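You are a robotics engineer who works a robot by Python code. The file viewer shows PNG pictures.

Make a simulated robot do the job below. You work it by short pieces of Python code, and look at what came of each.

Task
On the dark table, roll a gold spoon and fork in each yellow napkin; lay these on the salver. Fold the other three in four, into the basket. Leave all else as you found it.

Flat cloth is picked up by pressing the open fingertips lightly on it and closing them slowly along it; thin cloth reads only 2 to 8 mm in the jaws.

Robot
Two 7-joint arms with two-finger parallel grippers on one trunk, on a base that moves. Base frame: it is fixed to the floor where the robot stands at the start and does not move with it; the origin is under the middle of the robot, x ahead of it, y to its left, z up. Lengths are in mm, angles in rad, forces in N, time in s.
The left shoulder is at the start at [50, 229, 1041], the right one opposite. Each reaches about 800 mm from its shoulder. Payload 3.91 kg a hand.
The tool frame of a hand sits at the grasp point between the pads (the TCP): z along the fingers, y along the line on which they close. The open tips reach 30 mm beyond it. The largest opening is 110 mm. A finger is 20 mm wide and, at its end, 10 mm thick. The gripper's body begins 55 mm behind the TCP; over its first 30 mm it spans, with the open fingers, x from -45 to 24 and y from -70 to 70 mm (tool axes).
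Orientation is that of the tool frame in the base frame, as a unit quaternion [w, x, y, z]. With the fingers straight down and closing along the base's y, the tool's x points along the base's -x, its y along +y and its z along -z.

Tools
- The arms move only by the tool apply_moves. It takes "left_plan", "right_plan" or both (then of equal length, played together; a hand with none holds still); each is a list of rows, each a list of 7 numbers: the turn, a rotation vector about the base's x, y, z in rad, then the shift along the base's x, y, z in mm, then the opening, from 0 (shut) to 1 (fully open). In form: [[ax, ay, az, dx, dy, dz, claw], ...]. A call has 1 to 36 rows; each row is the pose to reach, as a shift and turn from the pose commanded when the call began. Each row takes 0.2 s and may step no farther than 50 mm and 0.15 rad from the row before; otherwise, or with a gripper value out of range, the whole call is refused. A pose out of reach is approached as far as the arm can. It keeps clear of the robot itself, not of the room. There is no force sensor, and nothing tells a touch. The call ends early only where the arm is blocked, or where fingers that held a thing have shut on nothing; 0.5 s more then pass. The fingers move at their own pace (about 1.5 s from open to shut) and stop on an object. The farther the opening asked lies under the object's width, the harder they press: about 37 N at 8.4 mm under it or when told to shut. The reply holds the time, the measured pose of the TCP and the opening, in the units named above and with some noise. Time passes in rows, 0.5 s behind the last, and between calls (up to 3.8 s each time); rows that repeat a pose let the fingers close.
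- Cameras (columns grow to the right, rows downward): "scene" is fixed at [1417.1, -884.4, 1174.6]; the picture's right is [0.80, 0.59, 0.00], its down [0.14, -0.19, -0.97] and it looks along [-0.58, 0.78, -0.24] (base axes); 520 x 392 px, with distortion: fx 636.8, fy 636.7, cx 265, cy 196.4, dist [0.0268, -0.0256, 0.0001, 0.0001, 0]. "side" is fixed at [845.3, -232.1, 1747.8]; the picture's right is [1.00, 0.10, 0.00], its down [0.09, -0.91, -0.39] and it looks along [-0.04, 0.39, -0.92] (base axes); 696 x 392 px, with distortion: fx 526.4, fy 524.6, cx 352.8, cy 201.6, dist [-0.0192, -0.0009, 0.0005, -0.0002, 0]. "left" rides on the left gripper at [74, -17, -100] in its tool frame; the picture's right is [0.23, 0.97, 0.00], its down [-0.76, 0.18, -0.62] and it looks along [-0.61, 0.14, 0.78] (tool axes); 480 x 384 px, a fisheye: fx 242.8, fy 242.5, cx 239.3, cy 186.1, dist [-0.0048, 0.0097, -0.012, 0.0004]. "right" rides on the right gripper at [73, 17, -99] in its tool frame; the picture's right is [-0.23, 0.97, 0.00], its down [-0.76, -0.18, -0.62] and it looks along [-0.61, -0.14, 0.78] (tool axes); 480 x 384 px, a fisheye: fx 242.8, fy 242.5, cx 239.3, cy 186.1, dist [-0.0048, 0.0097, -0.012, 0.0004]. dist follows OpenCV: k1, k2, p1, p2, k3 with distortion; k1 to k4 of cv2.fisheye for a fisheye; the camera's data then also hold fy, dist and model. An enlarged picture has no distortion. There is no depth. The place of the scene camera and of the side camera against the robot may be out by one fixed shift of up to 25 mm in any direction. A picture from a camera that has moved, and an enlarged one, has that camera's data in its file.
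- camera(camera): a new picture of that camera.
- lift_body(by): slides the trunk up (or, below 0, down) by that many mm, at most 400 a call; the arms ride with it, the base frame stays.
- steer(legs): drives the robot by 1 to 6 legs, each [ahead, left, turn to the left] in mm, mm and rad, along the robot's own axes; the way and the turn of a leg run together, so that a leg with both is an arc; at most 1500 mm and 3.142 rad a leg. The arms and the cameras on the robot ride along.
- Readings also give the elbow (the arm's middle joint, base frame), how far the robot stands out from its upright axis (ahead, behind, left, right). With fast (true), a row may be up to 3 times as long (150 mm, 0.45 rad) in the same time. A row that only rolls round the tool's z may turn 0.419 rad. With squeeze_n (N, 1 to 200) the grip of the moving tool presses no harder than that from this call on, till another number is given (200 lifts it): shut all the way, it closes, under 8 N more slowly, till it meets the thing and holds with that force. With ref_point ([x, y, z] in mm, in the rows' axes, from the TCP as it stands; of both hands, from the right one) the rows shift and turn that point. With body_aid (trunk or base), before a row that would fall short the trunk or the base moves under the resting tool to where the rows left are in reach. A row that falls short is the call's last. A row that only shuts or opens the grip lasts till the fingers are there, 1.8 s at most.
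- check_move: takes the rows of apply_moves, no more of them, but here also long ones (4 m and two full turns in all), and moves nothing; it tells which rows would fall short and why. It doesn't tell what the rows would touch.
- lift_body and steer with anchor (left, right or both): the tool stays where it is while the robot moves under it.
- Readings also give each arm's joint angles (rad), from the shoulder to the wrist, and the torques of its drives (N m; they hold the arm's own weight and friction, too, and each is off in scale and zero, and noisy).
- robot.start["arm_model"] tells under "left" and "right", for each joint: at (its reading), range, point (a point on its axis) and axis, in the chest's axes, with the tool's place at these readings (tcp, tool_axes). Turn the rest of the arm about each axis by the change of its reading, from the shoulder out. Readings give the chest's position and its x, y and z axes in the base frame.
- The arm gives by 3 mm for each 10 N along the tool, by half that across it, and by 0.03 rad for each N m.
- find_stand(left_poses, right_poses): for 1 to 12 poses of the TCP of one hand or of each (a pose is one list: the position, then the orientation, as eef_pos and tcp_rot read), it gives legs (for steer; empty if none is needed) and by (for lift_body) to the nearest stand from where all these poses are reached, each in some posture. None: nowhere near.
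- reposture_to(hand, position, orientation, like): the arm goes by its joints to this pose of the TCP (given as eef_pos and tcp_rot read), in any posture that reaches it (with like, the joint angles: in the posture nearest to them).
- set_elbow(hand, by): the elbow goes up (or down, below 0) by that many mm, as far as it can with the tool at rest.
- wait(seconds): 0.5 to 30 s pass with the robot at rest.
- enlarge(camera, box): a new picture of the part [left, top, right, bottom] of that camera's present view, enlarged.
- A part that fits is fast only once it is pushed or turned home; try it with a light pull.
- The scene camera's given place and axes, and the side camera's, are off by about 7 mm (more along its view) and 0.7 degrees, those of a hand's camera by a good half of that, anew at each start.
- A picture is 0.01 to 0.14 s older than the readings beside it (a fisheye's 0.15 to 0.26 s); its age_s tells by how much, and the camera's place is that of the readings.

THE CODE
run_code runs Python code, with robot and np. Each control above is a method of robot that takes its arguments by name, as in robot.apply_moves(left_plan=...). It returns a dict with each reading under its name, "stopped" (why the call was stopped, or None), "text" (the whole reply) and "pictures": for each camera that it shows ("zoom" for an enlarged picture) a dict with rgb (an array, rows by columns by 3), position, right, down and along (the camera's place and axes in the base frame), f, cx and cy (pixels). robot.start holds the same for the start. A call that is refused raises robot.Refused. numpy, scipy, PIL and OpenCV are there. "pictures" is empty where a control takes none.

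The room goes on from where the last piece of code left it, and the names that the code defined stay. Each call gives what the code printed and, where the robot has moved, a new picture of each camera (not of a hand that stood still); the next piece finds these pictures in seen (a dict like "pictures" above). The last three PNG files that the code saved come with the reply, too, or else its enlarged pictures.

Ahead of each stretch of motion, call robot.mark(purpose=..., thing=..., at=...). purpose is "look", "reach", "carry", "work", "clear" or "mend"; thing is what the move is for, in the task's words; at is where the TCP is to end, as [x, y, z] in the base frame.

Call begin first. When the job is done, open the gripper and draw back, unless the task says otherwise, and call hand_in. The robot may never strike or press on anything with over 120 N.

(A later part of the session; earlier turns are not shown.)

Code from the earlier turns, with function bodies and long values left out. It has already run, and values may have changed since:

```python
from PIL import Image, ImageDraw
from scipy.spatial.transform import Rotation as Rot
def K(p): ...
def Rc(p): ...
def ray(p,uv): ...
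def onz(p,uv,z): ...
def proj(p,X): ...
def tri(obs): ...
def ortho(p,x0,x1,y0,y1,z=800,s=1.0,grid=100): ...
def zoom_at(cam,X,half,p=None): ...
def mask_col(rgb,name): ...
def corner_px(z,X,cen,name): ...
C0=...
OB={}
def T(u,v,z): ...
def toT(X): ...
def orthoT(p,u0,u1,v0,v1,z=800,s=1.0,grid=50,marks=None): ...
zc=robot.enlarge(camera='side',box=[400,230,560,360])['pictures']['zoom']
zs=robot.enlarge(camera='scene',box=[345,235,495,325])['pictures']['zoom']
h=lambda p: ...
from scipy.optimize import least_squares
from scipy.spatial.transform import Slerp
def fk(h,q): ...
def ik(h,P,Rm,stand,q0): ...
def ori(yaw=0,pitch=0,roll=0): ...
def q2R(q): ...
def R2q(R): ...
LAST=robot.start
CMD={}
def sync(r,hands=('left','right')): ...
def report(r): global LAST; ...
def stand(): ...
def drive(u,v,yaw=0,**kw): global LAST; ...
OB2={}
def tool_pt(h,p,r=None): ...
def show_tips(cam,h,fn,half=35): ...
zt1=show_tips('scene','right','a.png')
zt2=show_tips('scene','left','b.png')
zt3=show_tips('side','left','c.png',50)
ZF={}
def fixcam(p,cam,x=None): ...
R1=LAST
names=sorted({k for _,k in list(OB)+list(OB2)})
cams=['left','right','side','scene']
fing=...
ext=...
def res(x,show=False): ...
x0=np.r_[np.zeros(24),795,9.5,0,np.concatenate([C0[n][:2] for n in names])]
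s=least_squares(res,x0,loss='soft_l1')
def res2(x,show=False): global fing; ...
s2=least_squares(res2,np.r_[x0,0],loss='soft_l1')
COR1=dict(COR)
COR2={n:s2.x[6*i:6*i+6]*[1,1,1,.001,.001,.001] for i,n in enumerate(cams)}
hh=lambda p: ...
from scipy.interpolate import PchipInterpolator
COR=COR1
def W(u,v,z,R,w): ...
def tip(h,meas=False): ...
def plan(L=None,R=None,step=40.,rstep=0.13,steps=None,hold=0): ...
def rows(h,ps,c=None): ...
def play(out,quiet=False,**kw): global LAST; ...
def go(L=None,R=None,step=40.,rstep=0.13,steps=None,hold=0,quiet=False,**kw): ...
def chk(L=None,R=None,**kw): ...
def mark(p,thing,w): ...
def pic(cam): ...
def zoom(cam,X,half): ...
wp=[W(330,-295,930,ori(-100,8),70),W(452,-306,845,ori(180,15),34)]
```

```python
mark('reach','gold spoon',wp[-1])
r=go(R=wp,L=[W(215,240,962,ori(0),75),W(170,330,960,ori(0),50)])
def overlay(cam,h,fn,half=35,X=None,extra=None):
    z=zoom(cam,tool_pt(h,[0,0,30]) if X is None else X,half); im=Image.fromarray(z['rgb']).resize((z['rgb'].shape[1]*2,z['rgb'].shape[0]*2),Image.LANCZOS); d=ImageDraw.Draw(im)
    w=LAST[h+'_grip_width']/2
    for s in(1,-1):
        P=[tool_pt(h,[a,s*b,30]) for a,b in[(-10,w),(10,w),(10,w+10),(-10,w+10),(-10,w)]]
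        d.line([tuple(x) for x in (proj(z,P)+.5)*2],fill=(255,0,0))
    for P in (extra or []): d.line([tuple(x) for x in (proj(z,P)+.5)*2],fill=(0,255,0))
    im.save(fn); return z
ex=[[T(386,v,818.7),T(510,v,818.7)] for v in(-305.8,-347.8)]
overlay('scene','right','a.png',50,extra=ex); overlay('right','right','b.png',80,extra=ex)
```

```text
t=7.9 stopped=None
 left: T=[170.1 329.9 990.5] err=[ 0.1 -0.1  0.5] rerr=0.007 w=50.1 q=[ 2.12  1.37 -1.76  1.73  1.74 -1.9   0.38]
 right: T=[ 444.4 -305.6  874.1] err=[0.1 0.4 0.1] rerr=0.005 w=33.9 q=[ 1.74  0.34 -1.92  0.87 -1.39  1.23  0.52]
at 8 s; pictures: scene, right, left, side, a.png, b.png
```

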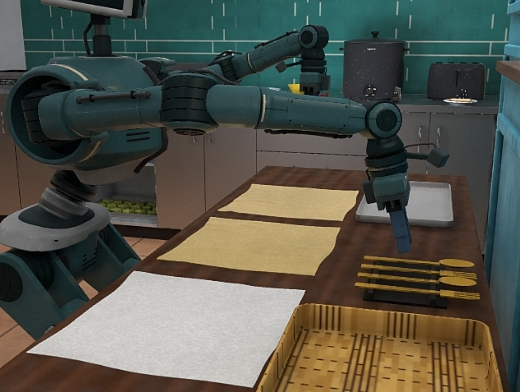

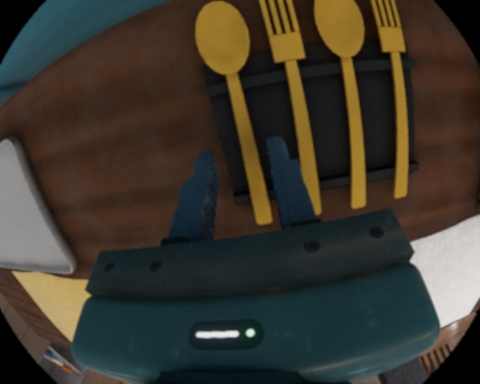

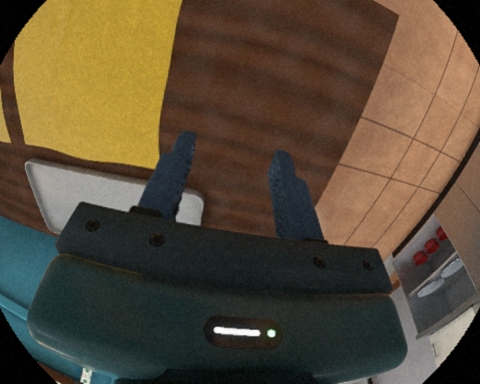

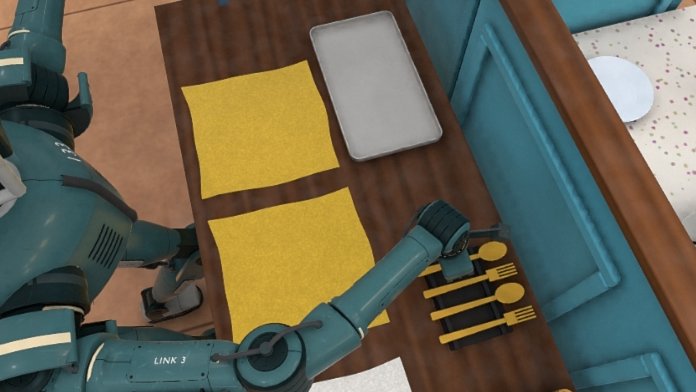

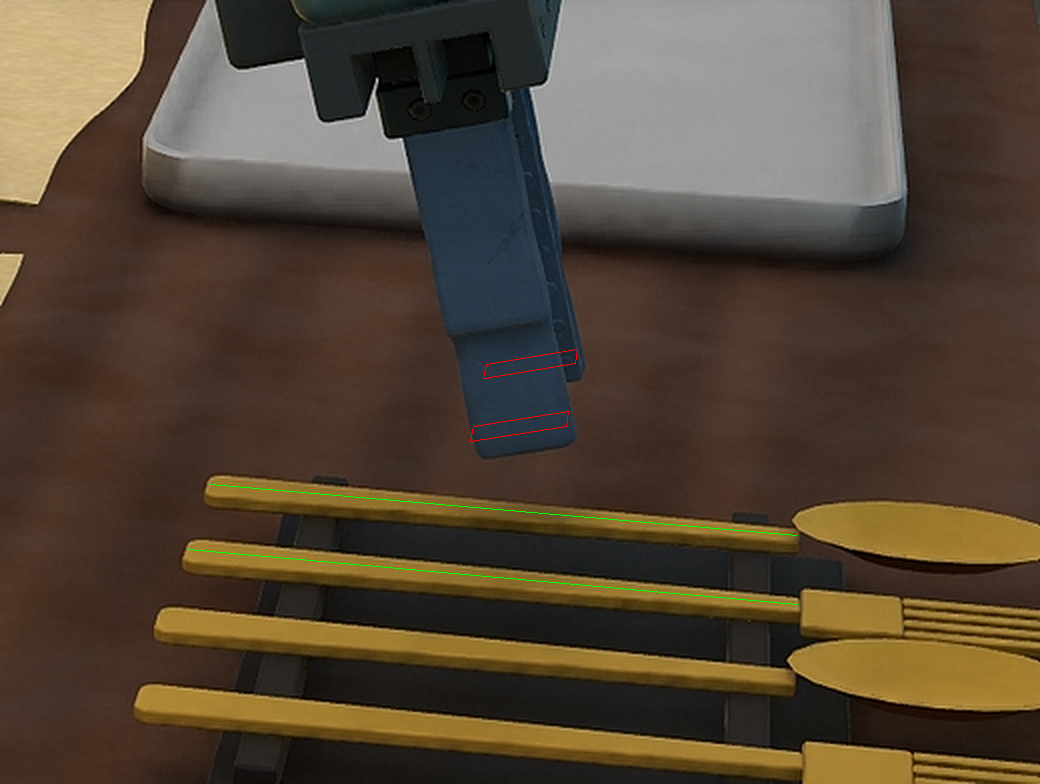

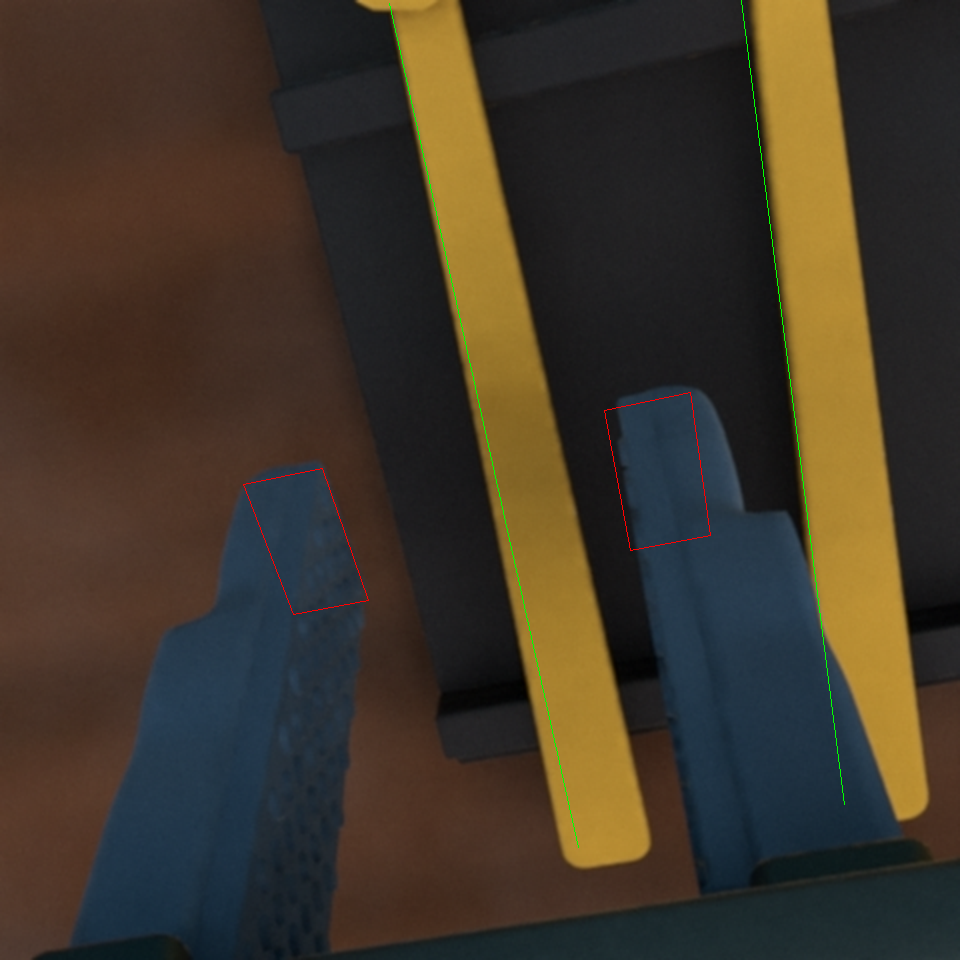

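```python
p=pic('right')
zz=fixcam(robot.enlarge(camera='right',box=[190,30,430,240])['pictures']['zoom'],'right')
ims=[np.array(orthoT(q,370,570,-460,-280,z=818.7,s=3,grid=20)) for q in(zz,fixcam(zc,'side'))]
Image.fromarray(np.hstack(ims)).save('a.png')
def handles(q):
    im=np.array(orthoT(q,370,570,-460,-280,z=818.7,s=4,grid=0)); m=mask_col(im,'yellow')|((im[...,0].astype(int)-im[...,2]>70)&(im[...,1]>90))
    out=[]
    for u in(410,450,490):
        row=m[int((570-u)*4)].astype(int); e=np.nonzero(np.diff(row))[0]
        out.append([(round(-280-(e[i]+e[i+1]+1)/8,1),round((e[i+1]-e[i])/4,1)) for i in range(0,len(e)-1,2)])
    return out
for q in(zz,fixcam(zc,'side')):
    for o in handles(q): print([(float(a),float(b)) for a,b in o])
```

```text
[(-310.0, 12.8), (-354.9, 10.0), (-396.0, 12.8), (-440.9, 13.0)]
[(-353.4, 10.5), (-396.0, 10.8), (-441.1, 11.0)]
[(-309.9, 9.0), (-353.4, 9.0), (-396.1, 9.0), (-441.2, 9.2)]
[(-305.5, 13.2), (-347.6, 13.0), (-389.0, 12.8), (-432.1, 13.0)]
[(-305.4, 11.0), (-347.6, 11.0), (-388.9, 11.0), (-431.9, 11.0)]
[(-305.2, 9.2), (-347.4, 9.0), (-388.6, 9.0), (-431.9, 9.0)]
at 8 s; pictures: a.png
```

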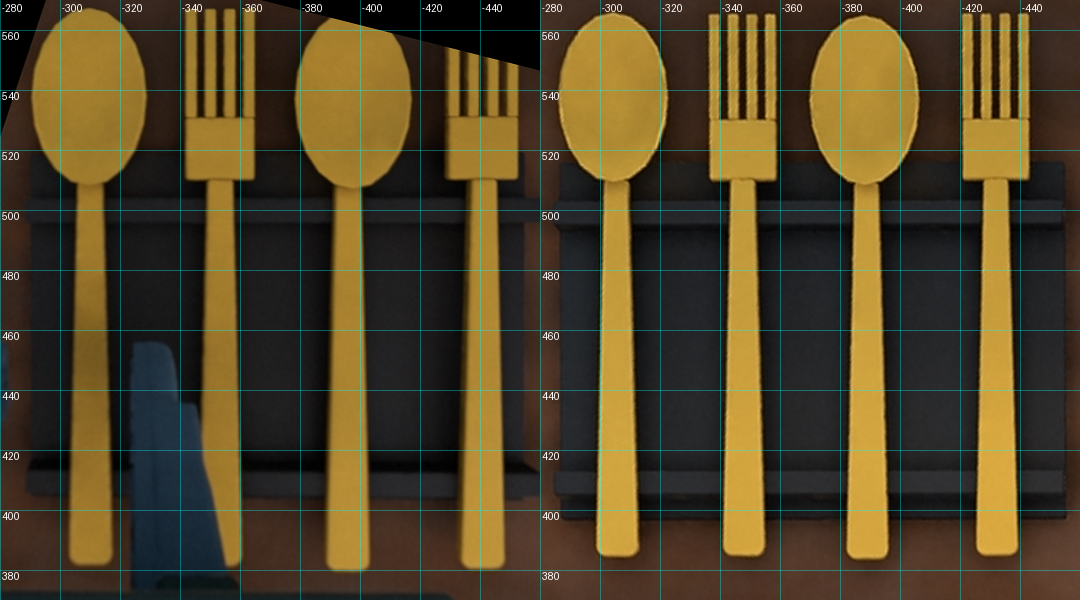

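```python
g=W(462,-310,818.5,ori(180,15),34)
mark('reach','gold spoon',g)
go(R=[g],step=15,quiet=True)
r=go(R=[[g[0],g[1],0.]],steps=[200],squeeze_n=20) if False else None
def grip(L=None,R=None,n=1,**kw):
    out={}
    for h,w in(('left',L),('right',R)):
        if w is not None: out[h]=[[CMD[h][0],CMD[h][1],CMD[h][2]+(w-CMD[h][2])*(i+1)/n] for i in range(n)]
    return play(out,**kw)
r=grip(R=0,squeeze_n=20)
overlay('scene','right','a.png',40,extra=ex)
```

```text
t=10.2 stopped=None
 left: T=[170.3 329.7 990.4] err=[ 0.3 -0.3  0.4] rerr=0.005 w=50.1 q=[ 2.12  1.37 -1.76  1.73  1.74 -1.9   0.38]
 right: T=[ 454.3 -309.7  847.7] err=[0.1 0.3 0.2] rerr=0.003 w=9.4 q=[ 1.68  0.31 -1.91  0.78 -1.4   1.2   0.46]
at 10 s; pictures: scene, right, side, a.png
```

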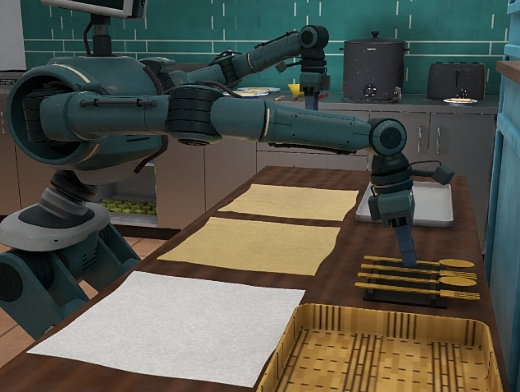

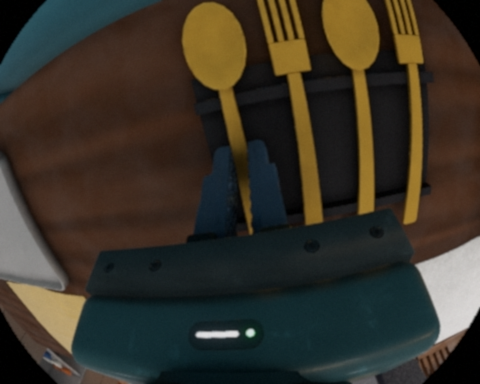

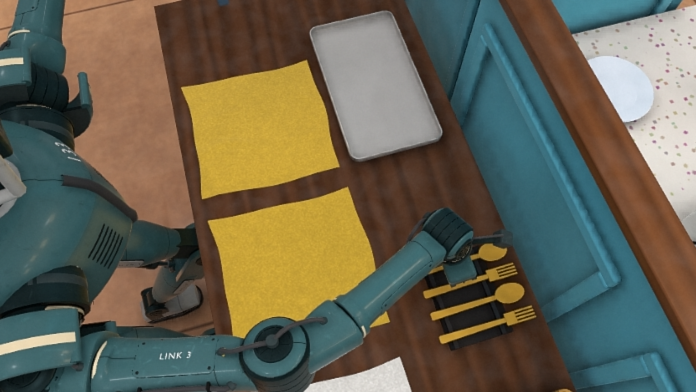

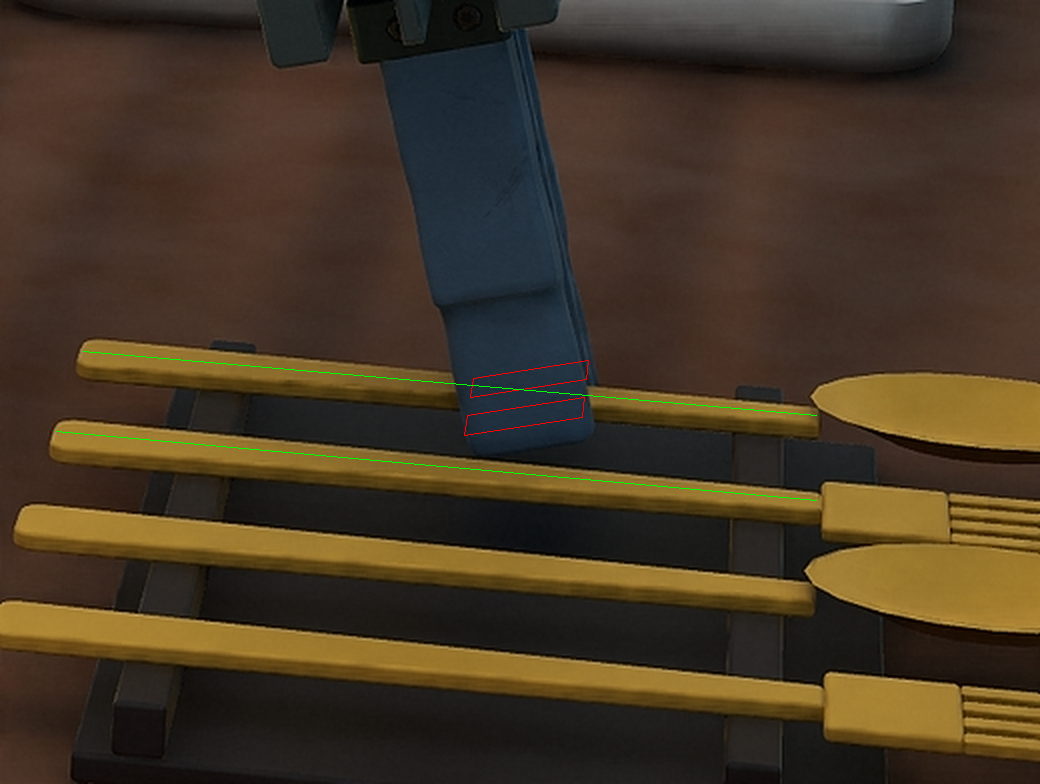

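```python
Rp=ori(-90,0,15)
wp=[W(458,-306,850,ori(180,15),0),W(340,-120,885,ori(-135,10.5,10.5),0),W(223,85,845,Rp,0),W(221,89,818,Rp,0)]
mark('carry','gold spoon',wp[-1])
r=go(R=wp,steps=[20,40,40,15])
za=overlay('scene','right','a.png',50); zb=overlay('side','right','b.png',70)
```

```text
t=13.9 stopped=None
 left: T=[170.2 329.8 990.4] err=[ 0.2 -0.2  0.4] rerr=0.005 w=50.1 q=[ 2.12  1.37 -1.76  1.73  1.74 -1.9   0.38]
 right: T=[221.1  82.  847.2] err=[0.1 0.7 0.2] rerr=0.005 w=9.4 q=[ 1.66 -0.24 -1.74  1.09 -1.32  1.19 -0.29]
at 14 s; pictures: scene, right, side, a.png, b.png
```

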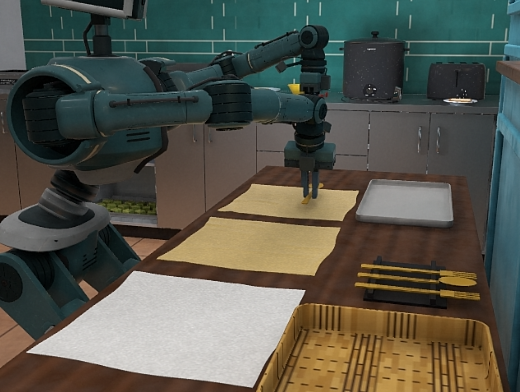

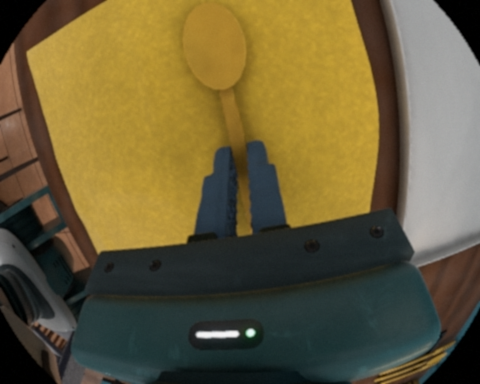

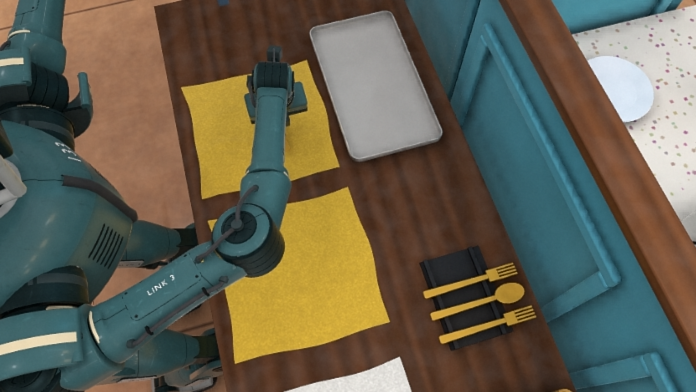

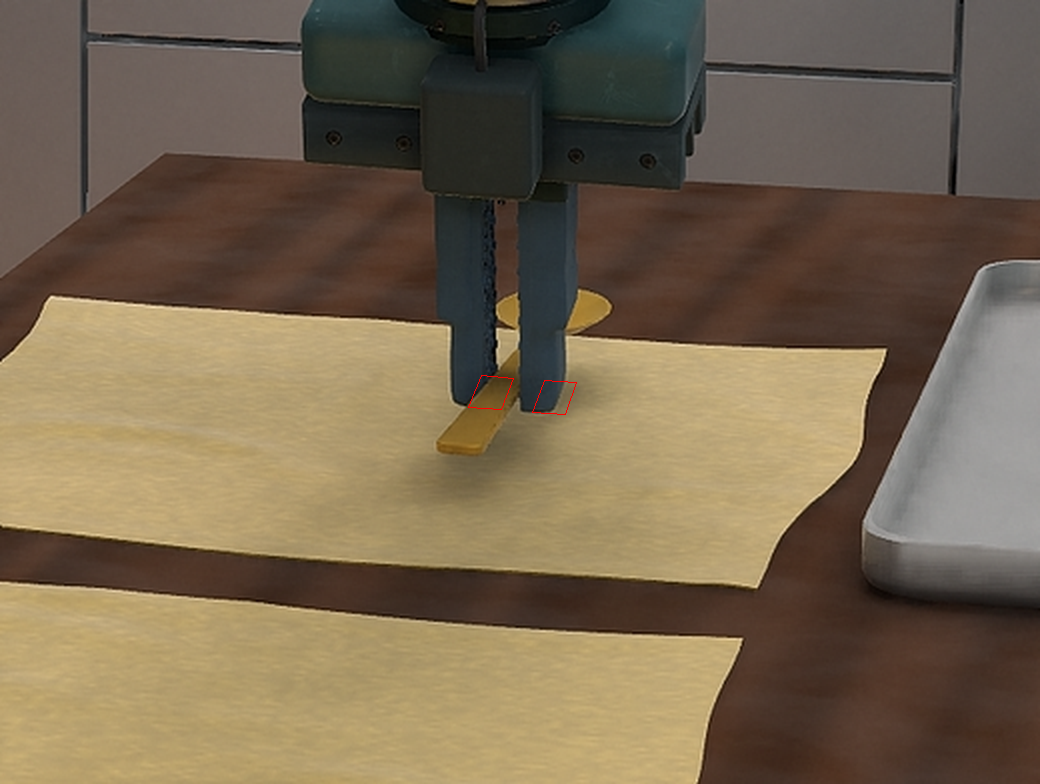

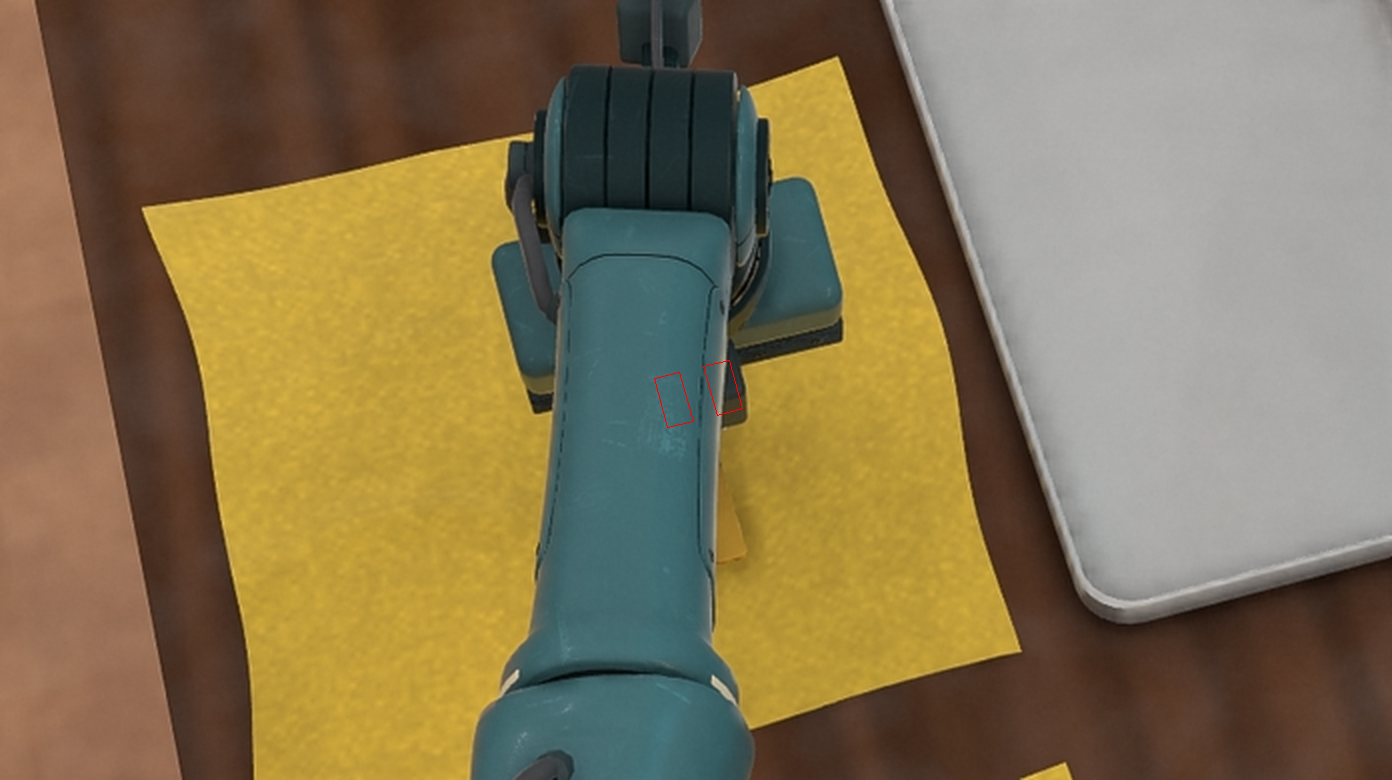

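```python
X,e=tri([(za,hh((483,449))),(zb,hh((747,560)))]); print(toT(X),e)
print(np.array(LAST['right_joint torques']))
```

```text
[222.78  13.01 820.72] [1.08 1.08]
[16.77  0.5   6.63 -0.82  0.07 -0.43  0.03]
at 14 s; pictures: none, as the robot has not moved
```

```python
g=W(223,89,808.5,Rp,0); mark('carry','gold spoon',g)
go(R=[g],step=10,quiet=True)
mark('clear','gold spoon',g)
grip(R=24,quiet=True)
wp=[W(225,85,840,Rp,26),W(340,-140,885,ori(-135,10.5,10.5),30),W(456,-352,850,ori(180,15),32),W(462,-352.5,818.5,ori(180,15),32)]
mark('reach','gold fork',wp[-1])
go(R=wp,steps=[20,42,42,15])
overlay('scene','right','a.png',40,extra=ex); overlay('right','right','b.png',80,extra=ex)
zA=zoom('side',T(170,100,802),110); orthoT(zA,0,350,-70,270,z=804,s=2.5).save('c.png')
```

```text
t=19.2 stopped=None
 left: T=[170.2 329.6 990.5] err=[ 0.2 -0.4  0.5] rerr=0.005 w=50.1 q=[ 2.12  1.37 -1.76  1.73  1.74 -1.9   0.38]
 right: T=[ 454.4 -352.3  847.6] err=[0.1 0.2 0.1] rerr=0.005 w=30.4 q=[ 1.69  0.38 -1.94  0.78 -1.36  1.18  0.39]
at 19 s; pictures: scene, right, side, a.png, b.png, c.png
```

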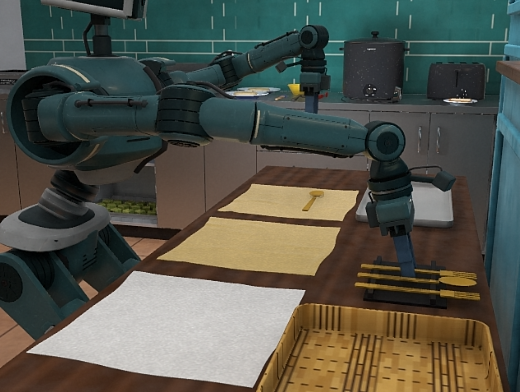

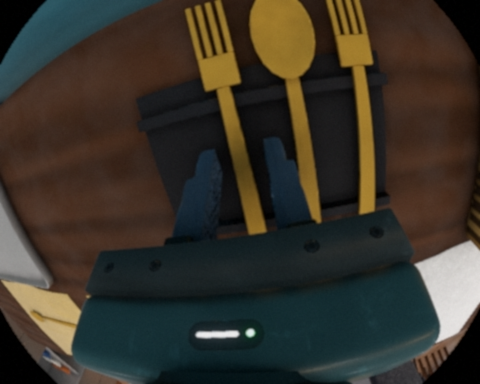

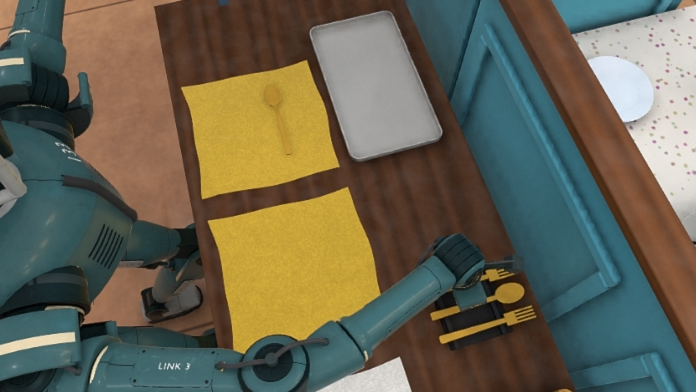

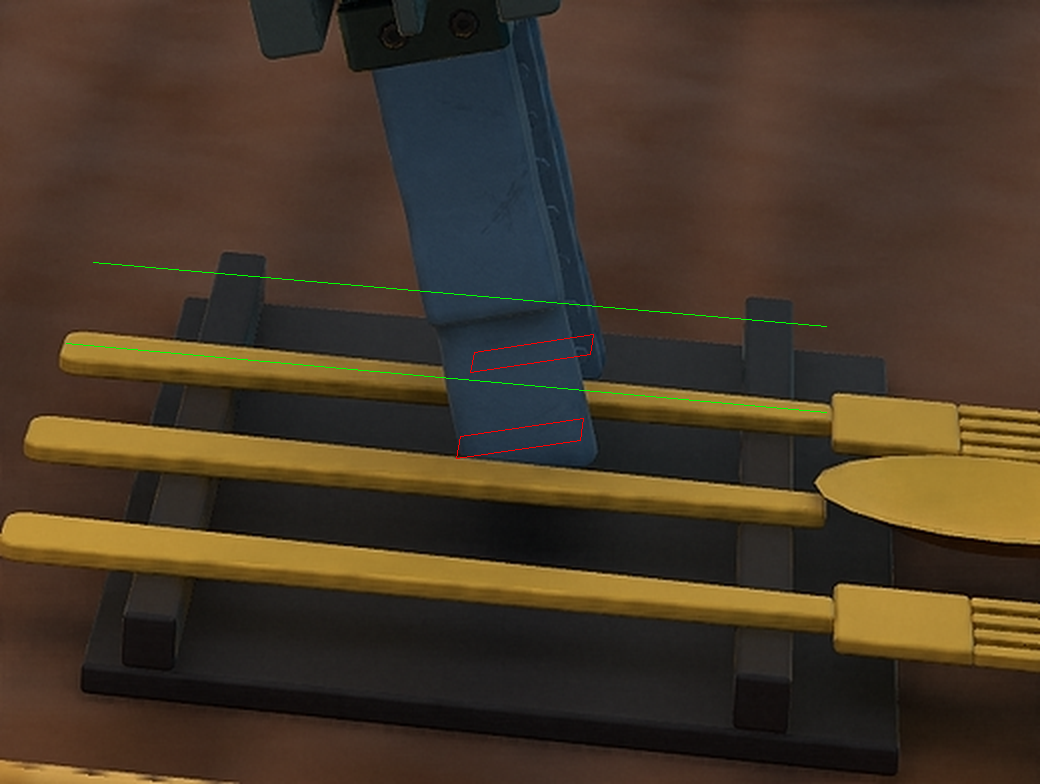

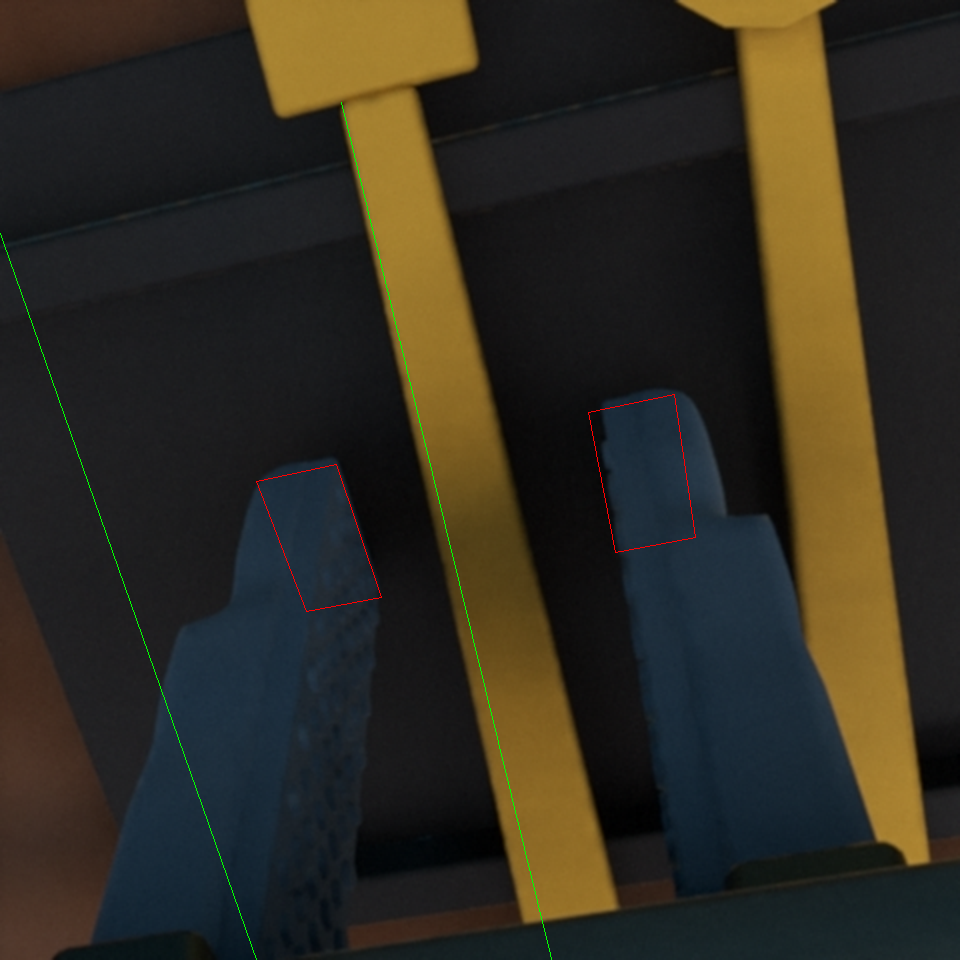

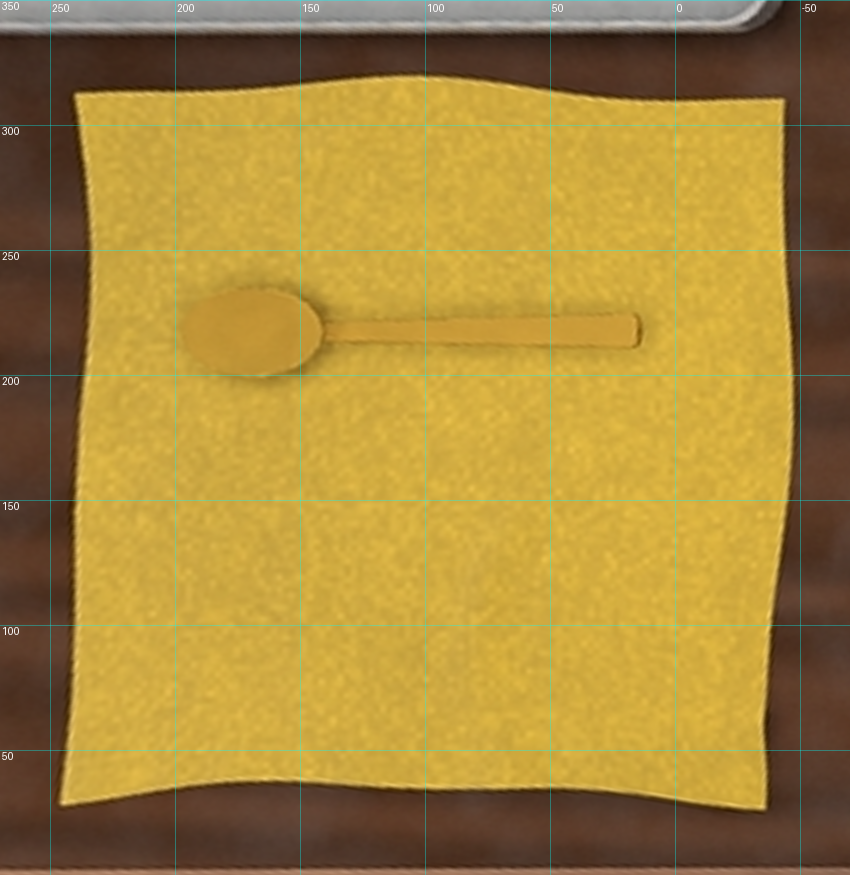

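```python
r=grip(R=0,squeeze_n=20,quiet=True); print(r['right_grip_width'])
assert 6<r['right_grip_width']<13
wp=[W(458,-350,850,ori(180,15),0),W(340,-140,885,ori(-135,10.5,10.5),0),W(224,84,845,Rp,0),W(223,87,816,Rp,0)]
mark('carry','gold fork',wp[-1])
r=go(R=wp,steps=[20,40,40,12])
za=overlay('scene','right','a.png',30); zb=overlay('right','right','b.png',110)
```

```text
9.8
t=24.4 stopped=None
 left: T=[170.3 329.7 990.4] err=[ 0.3 -0.3  0.4] rerr=0.005 w=50.1 q=[ 2.12  1.37 -1.76  1.73  1.74 -1.9   0.38]
 right: T=[223.3  79.  844.5] err=[ 0.3 -0.2 -0.5] rerr=0.007 w=9.4 q=[ 1.67 -0.23 -1.76  1.09 -1.32  1.18 -0.29]
at 24 s; pictures: scene, right, side, a.png, b.png
```

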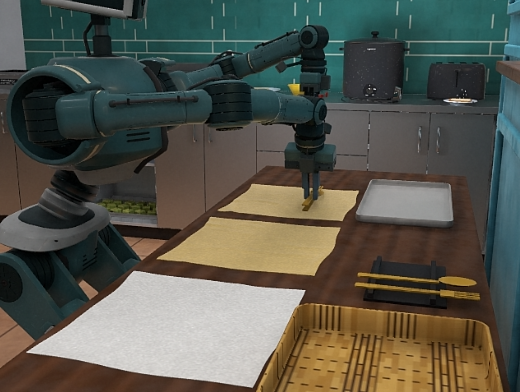

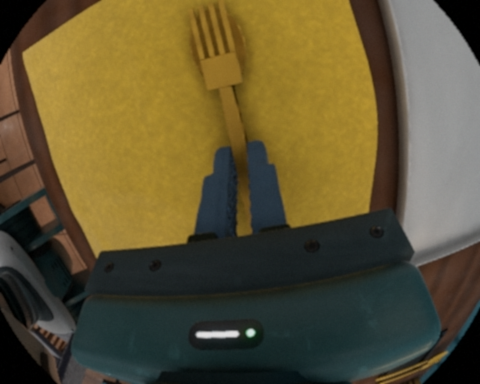

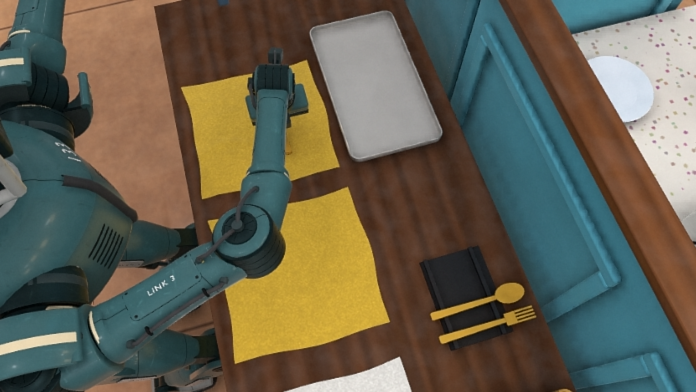

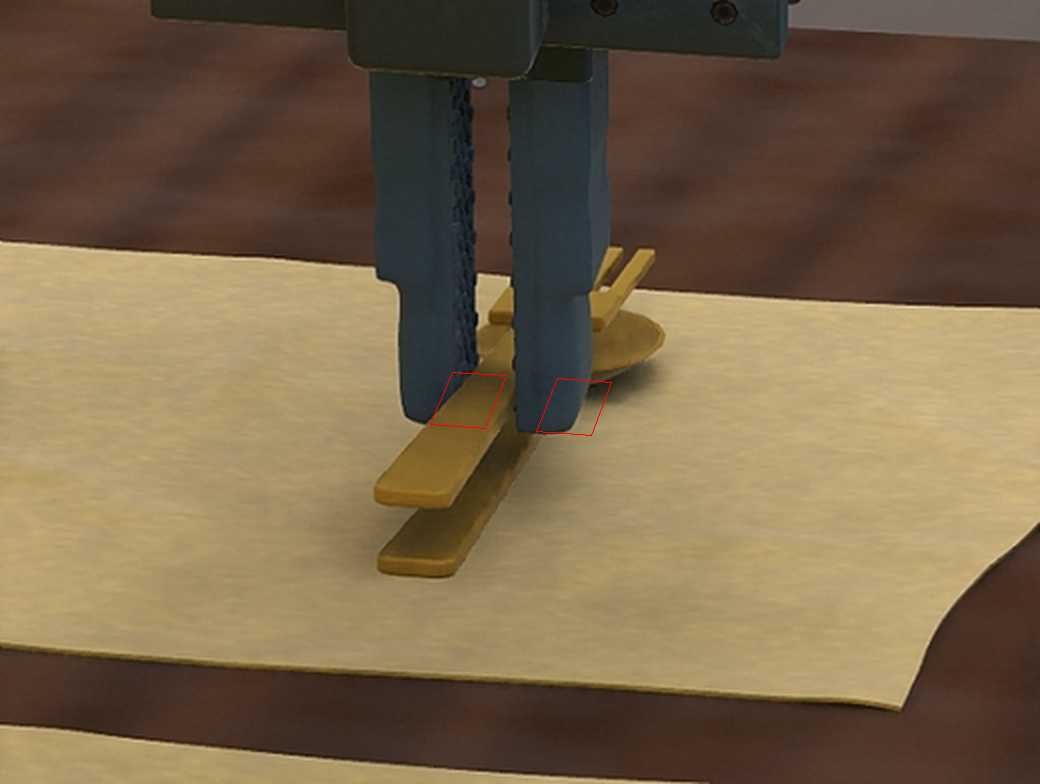

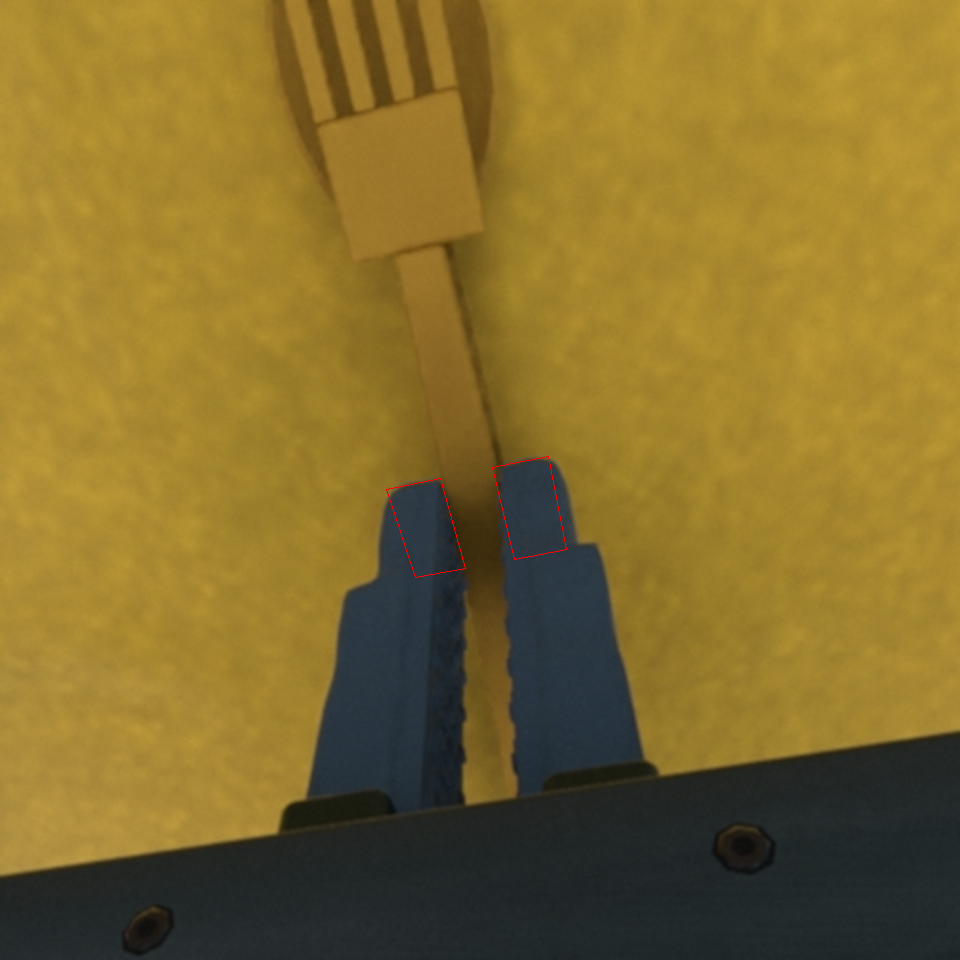

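```python
g=W(223,87,813,Rp,0); go(R=[g],step=10,quiet=True)
mark('clear','gold fork',g)
grip(R=24,quiet=True)
R9=ori(-90)
wr=[W(226,80,845,Rp,28),W(270,5,845,ori(-90,0,5),42),W(282,-15,812,R9,42)]
wl=[W(200,305,930,ori(-30),48),W(265,235,860,ori(-80),42),W(280,213,812,R9,42)]
mark('reach','yellow napkin',wr[-1])
r=go(R=wr,L=wl,steps=[25,35,20])
overlay('scene','right','a.png',70,X=T(270,100,820)); overlay('right','right','b.png',90); overlay('left','left','c.png',90)
```

```text
t=28.7 stopped=None
 left: T=[279.9 212.2 841.9] err=[-0.1 -0.8 -0.1] rerr=0.003 w=41.1 q=[ 1.75  0.96 -1.86  1.56  1.68 -1.44 -0.98]
 right: T=[282.  -15.3 842.1] err=[ 0.  -0.3  0.1] rerr=0.004 w=41.9 q=[ 1.69 -0.17 -1.82  0.96 -1.31  1.42 -0.48]
at 29 s; pictures: scene, right, left, side, a.png, b.png, c.png
```

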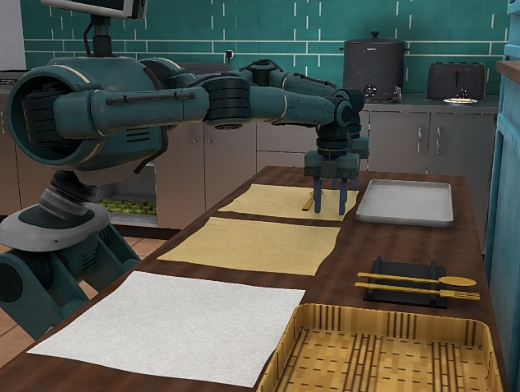

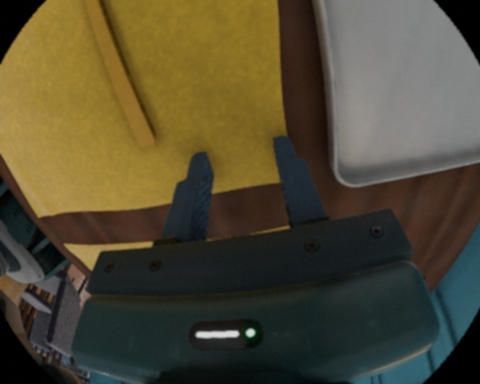

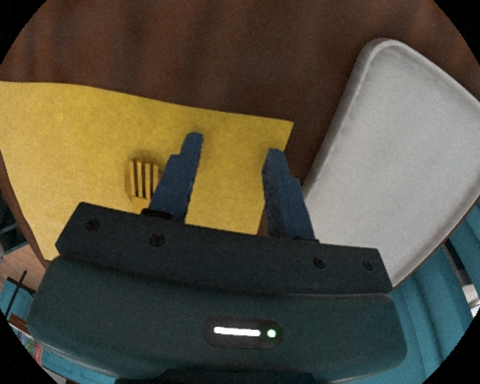

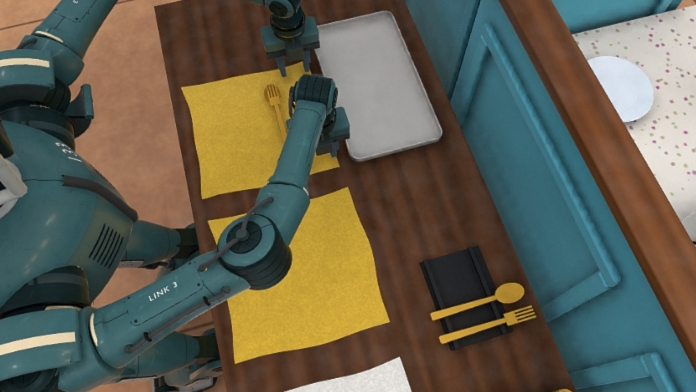

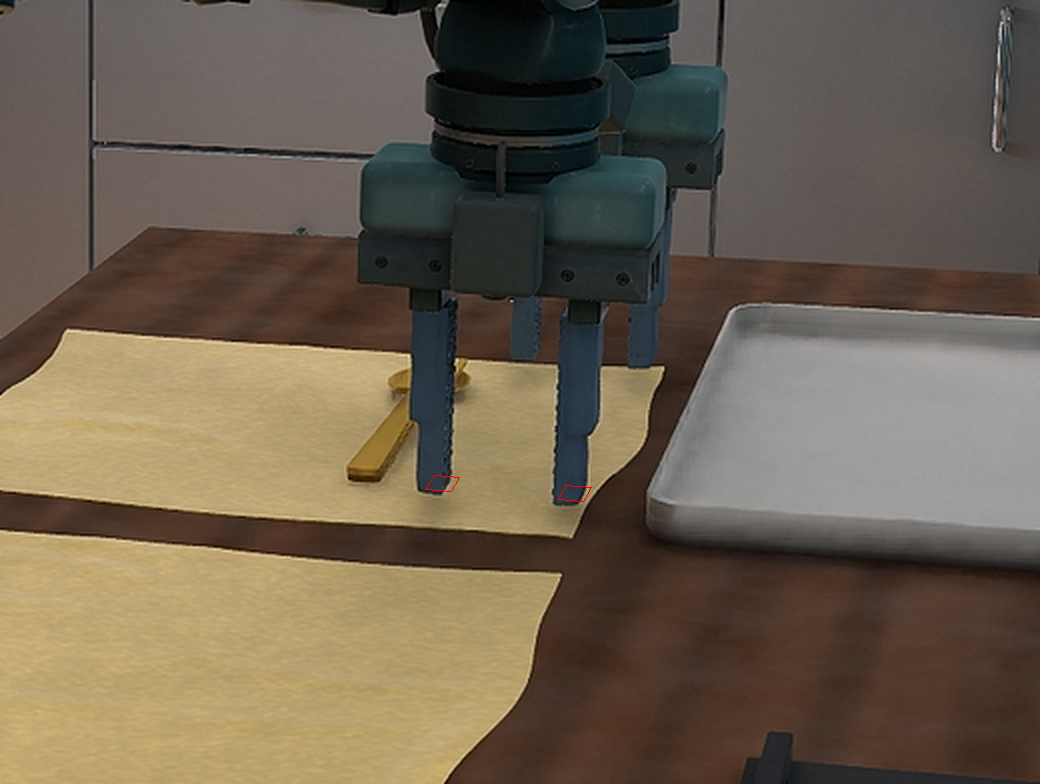

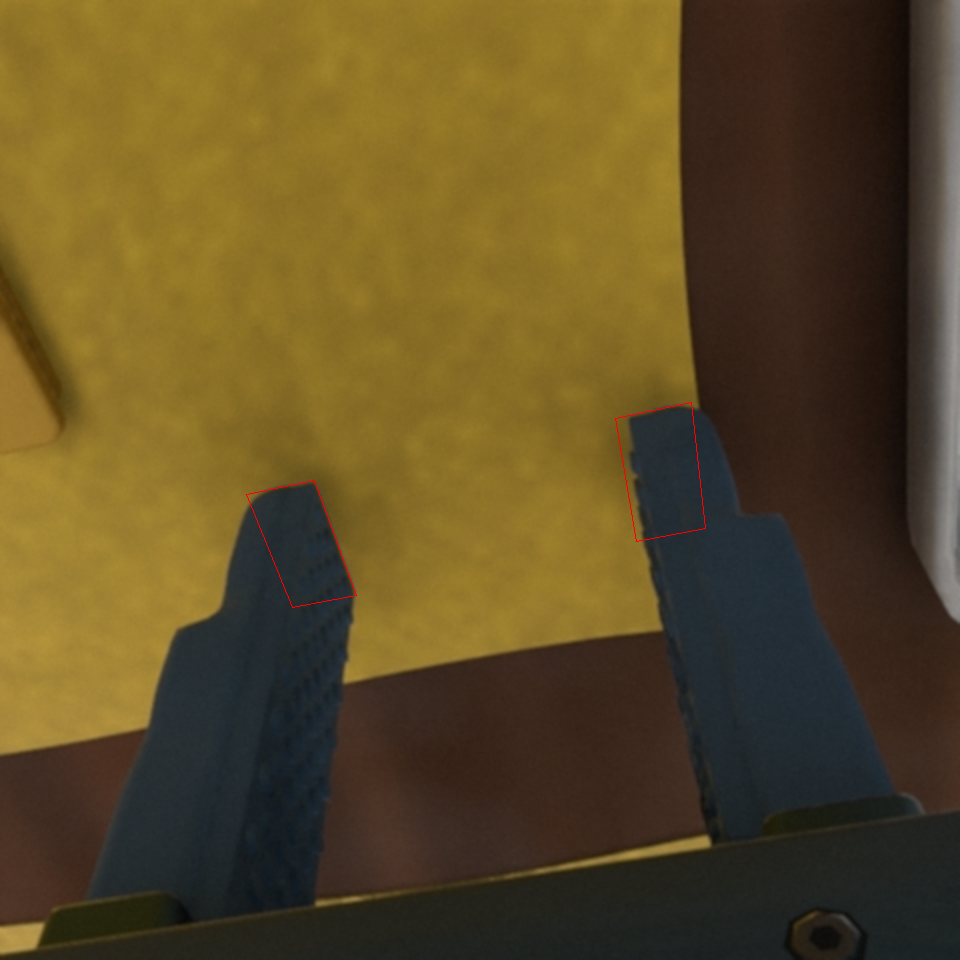

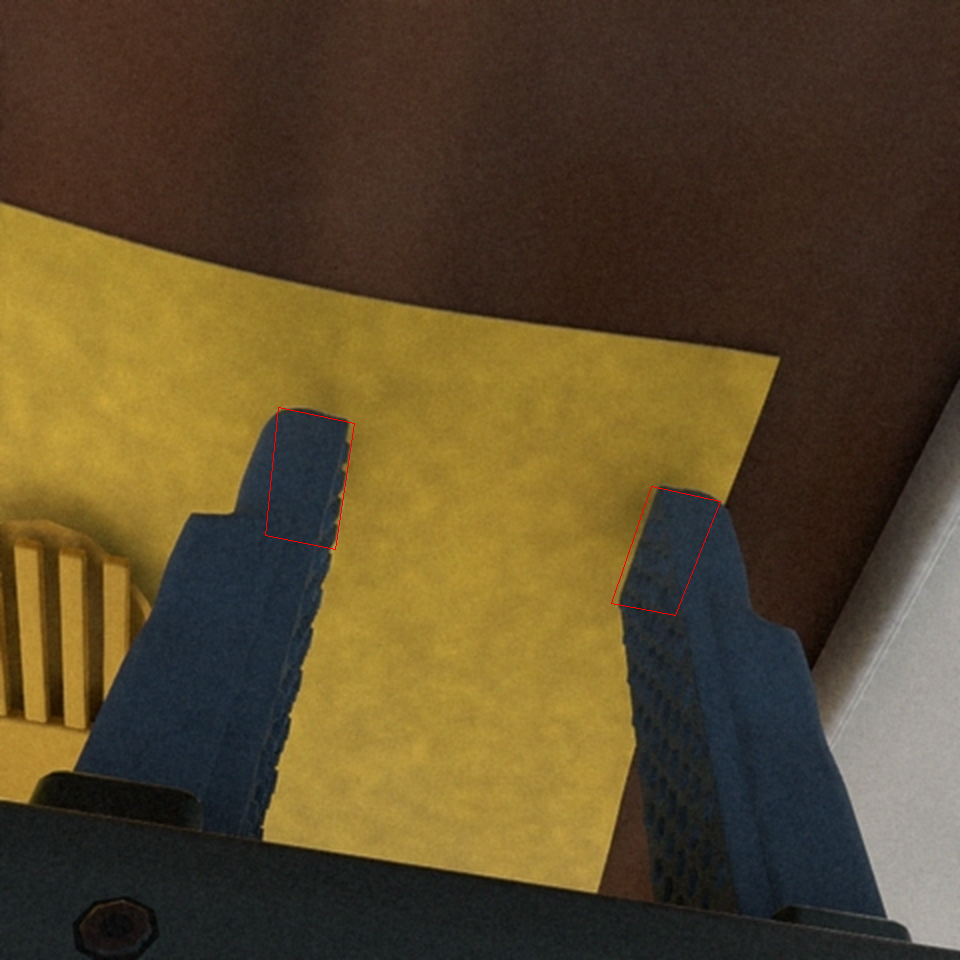

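```python
def shifted(h,du=0,dv=0,dz=0,w=None,R=None):
    t=tip(h); return W(t[0]+du,t[1]+dv,t[2]+dz,R if R is not None else CMD[h][1],CMD[h][2] if w is None else w)
def zerr(h): return LAST[h+'_eef_pos'][2]-CMD[h][0][2]
print(LAST['left_joint torques'],LAST['right_joint torques'])
for z in(803,800.5):
    r=go(L=[W(280,215,z,R9,42)],R=[W(281,-17,z+1,R9,42)],step=6,quiet=True)
    print(z,zerr('left'),zerr('right'),r['left_joint torques'],r['right_joint torques'])
overlay('scene','right','a.png',40,X=T(280,50,810))
```

```text
[10.32, 1.23, 3.78, 0.18, -0.14, 0.35, 0.0] [17.74, -0.19, 5.83, -1.61, -0.1, -0.15, -0.01]
803 1.0 2.0 [10.48, 1.1, 3.43, -0.57, -0.12, 0.2, -0.08] [16.17, 1.04, 4.38, -0.91, -0.01, 0.17, 0.05]
800.5 3.2999999999999545 4.2999999999999545 [8.42, 1.3, 3.25, -0.37, -0.05, 0.21, -0.06] [13.64, -0.05, 3.71, -1.21, -0.09, -0.01, 0.03]
at 30 s; pictures: scene, right, left, side, a.png
```

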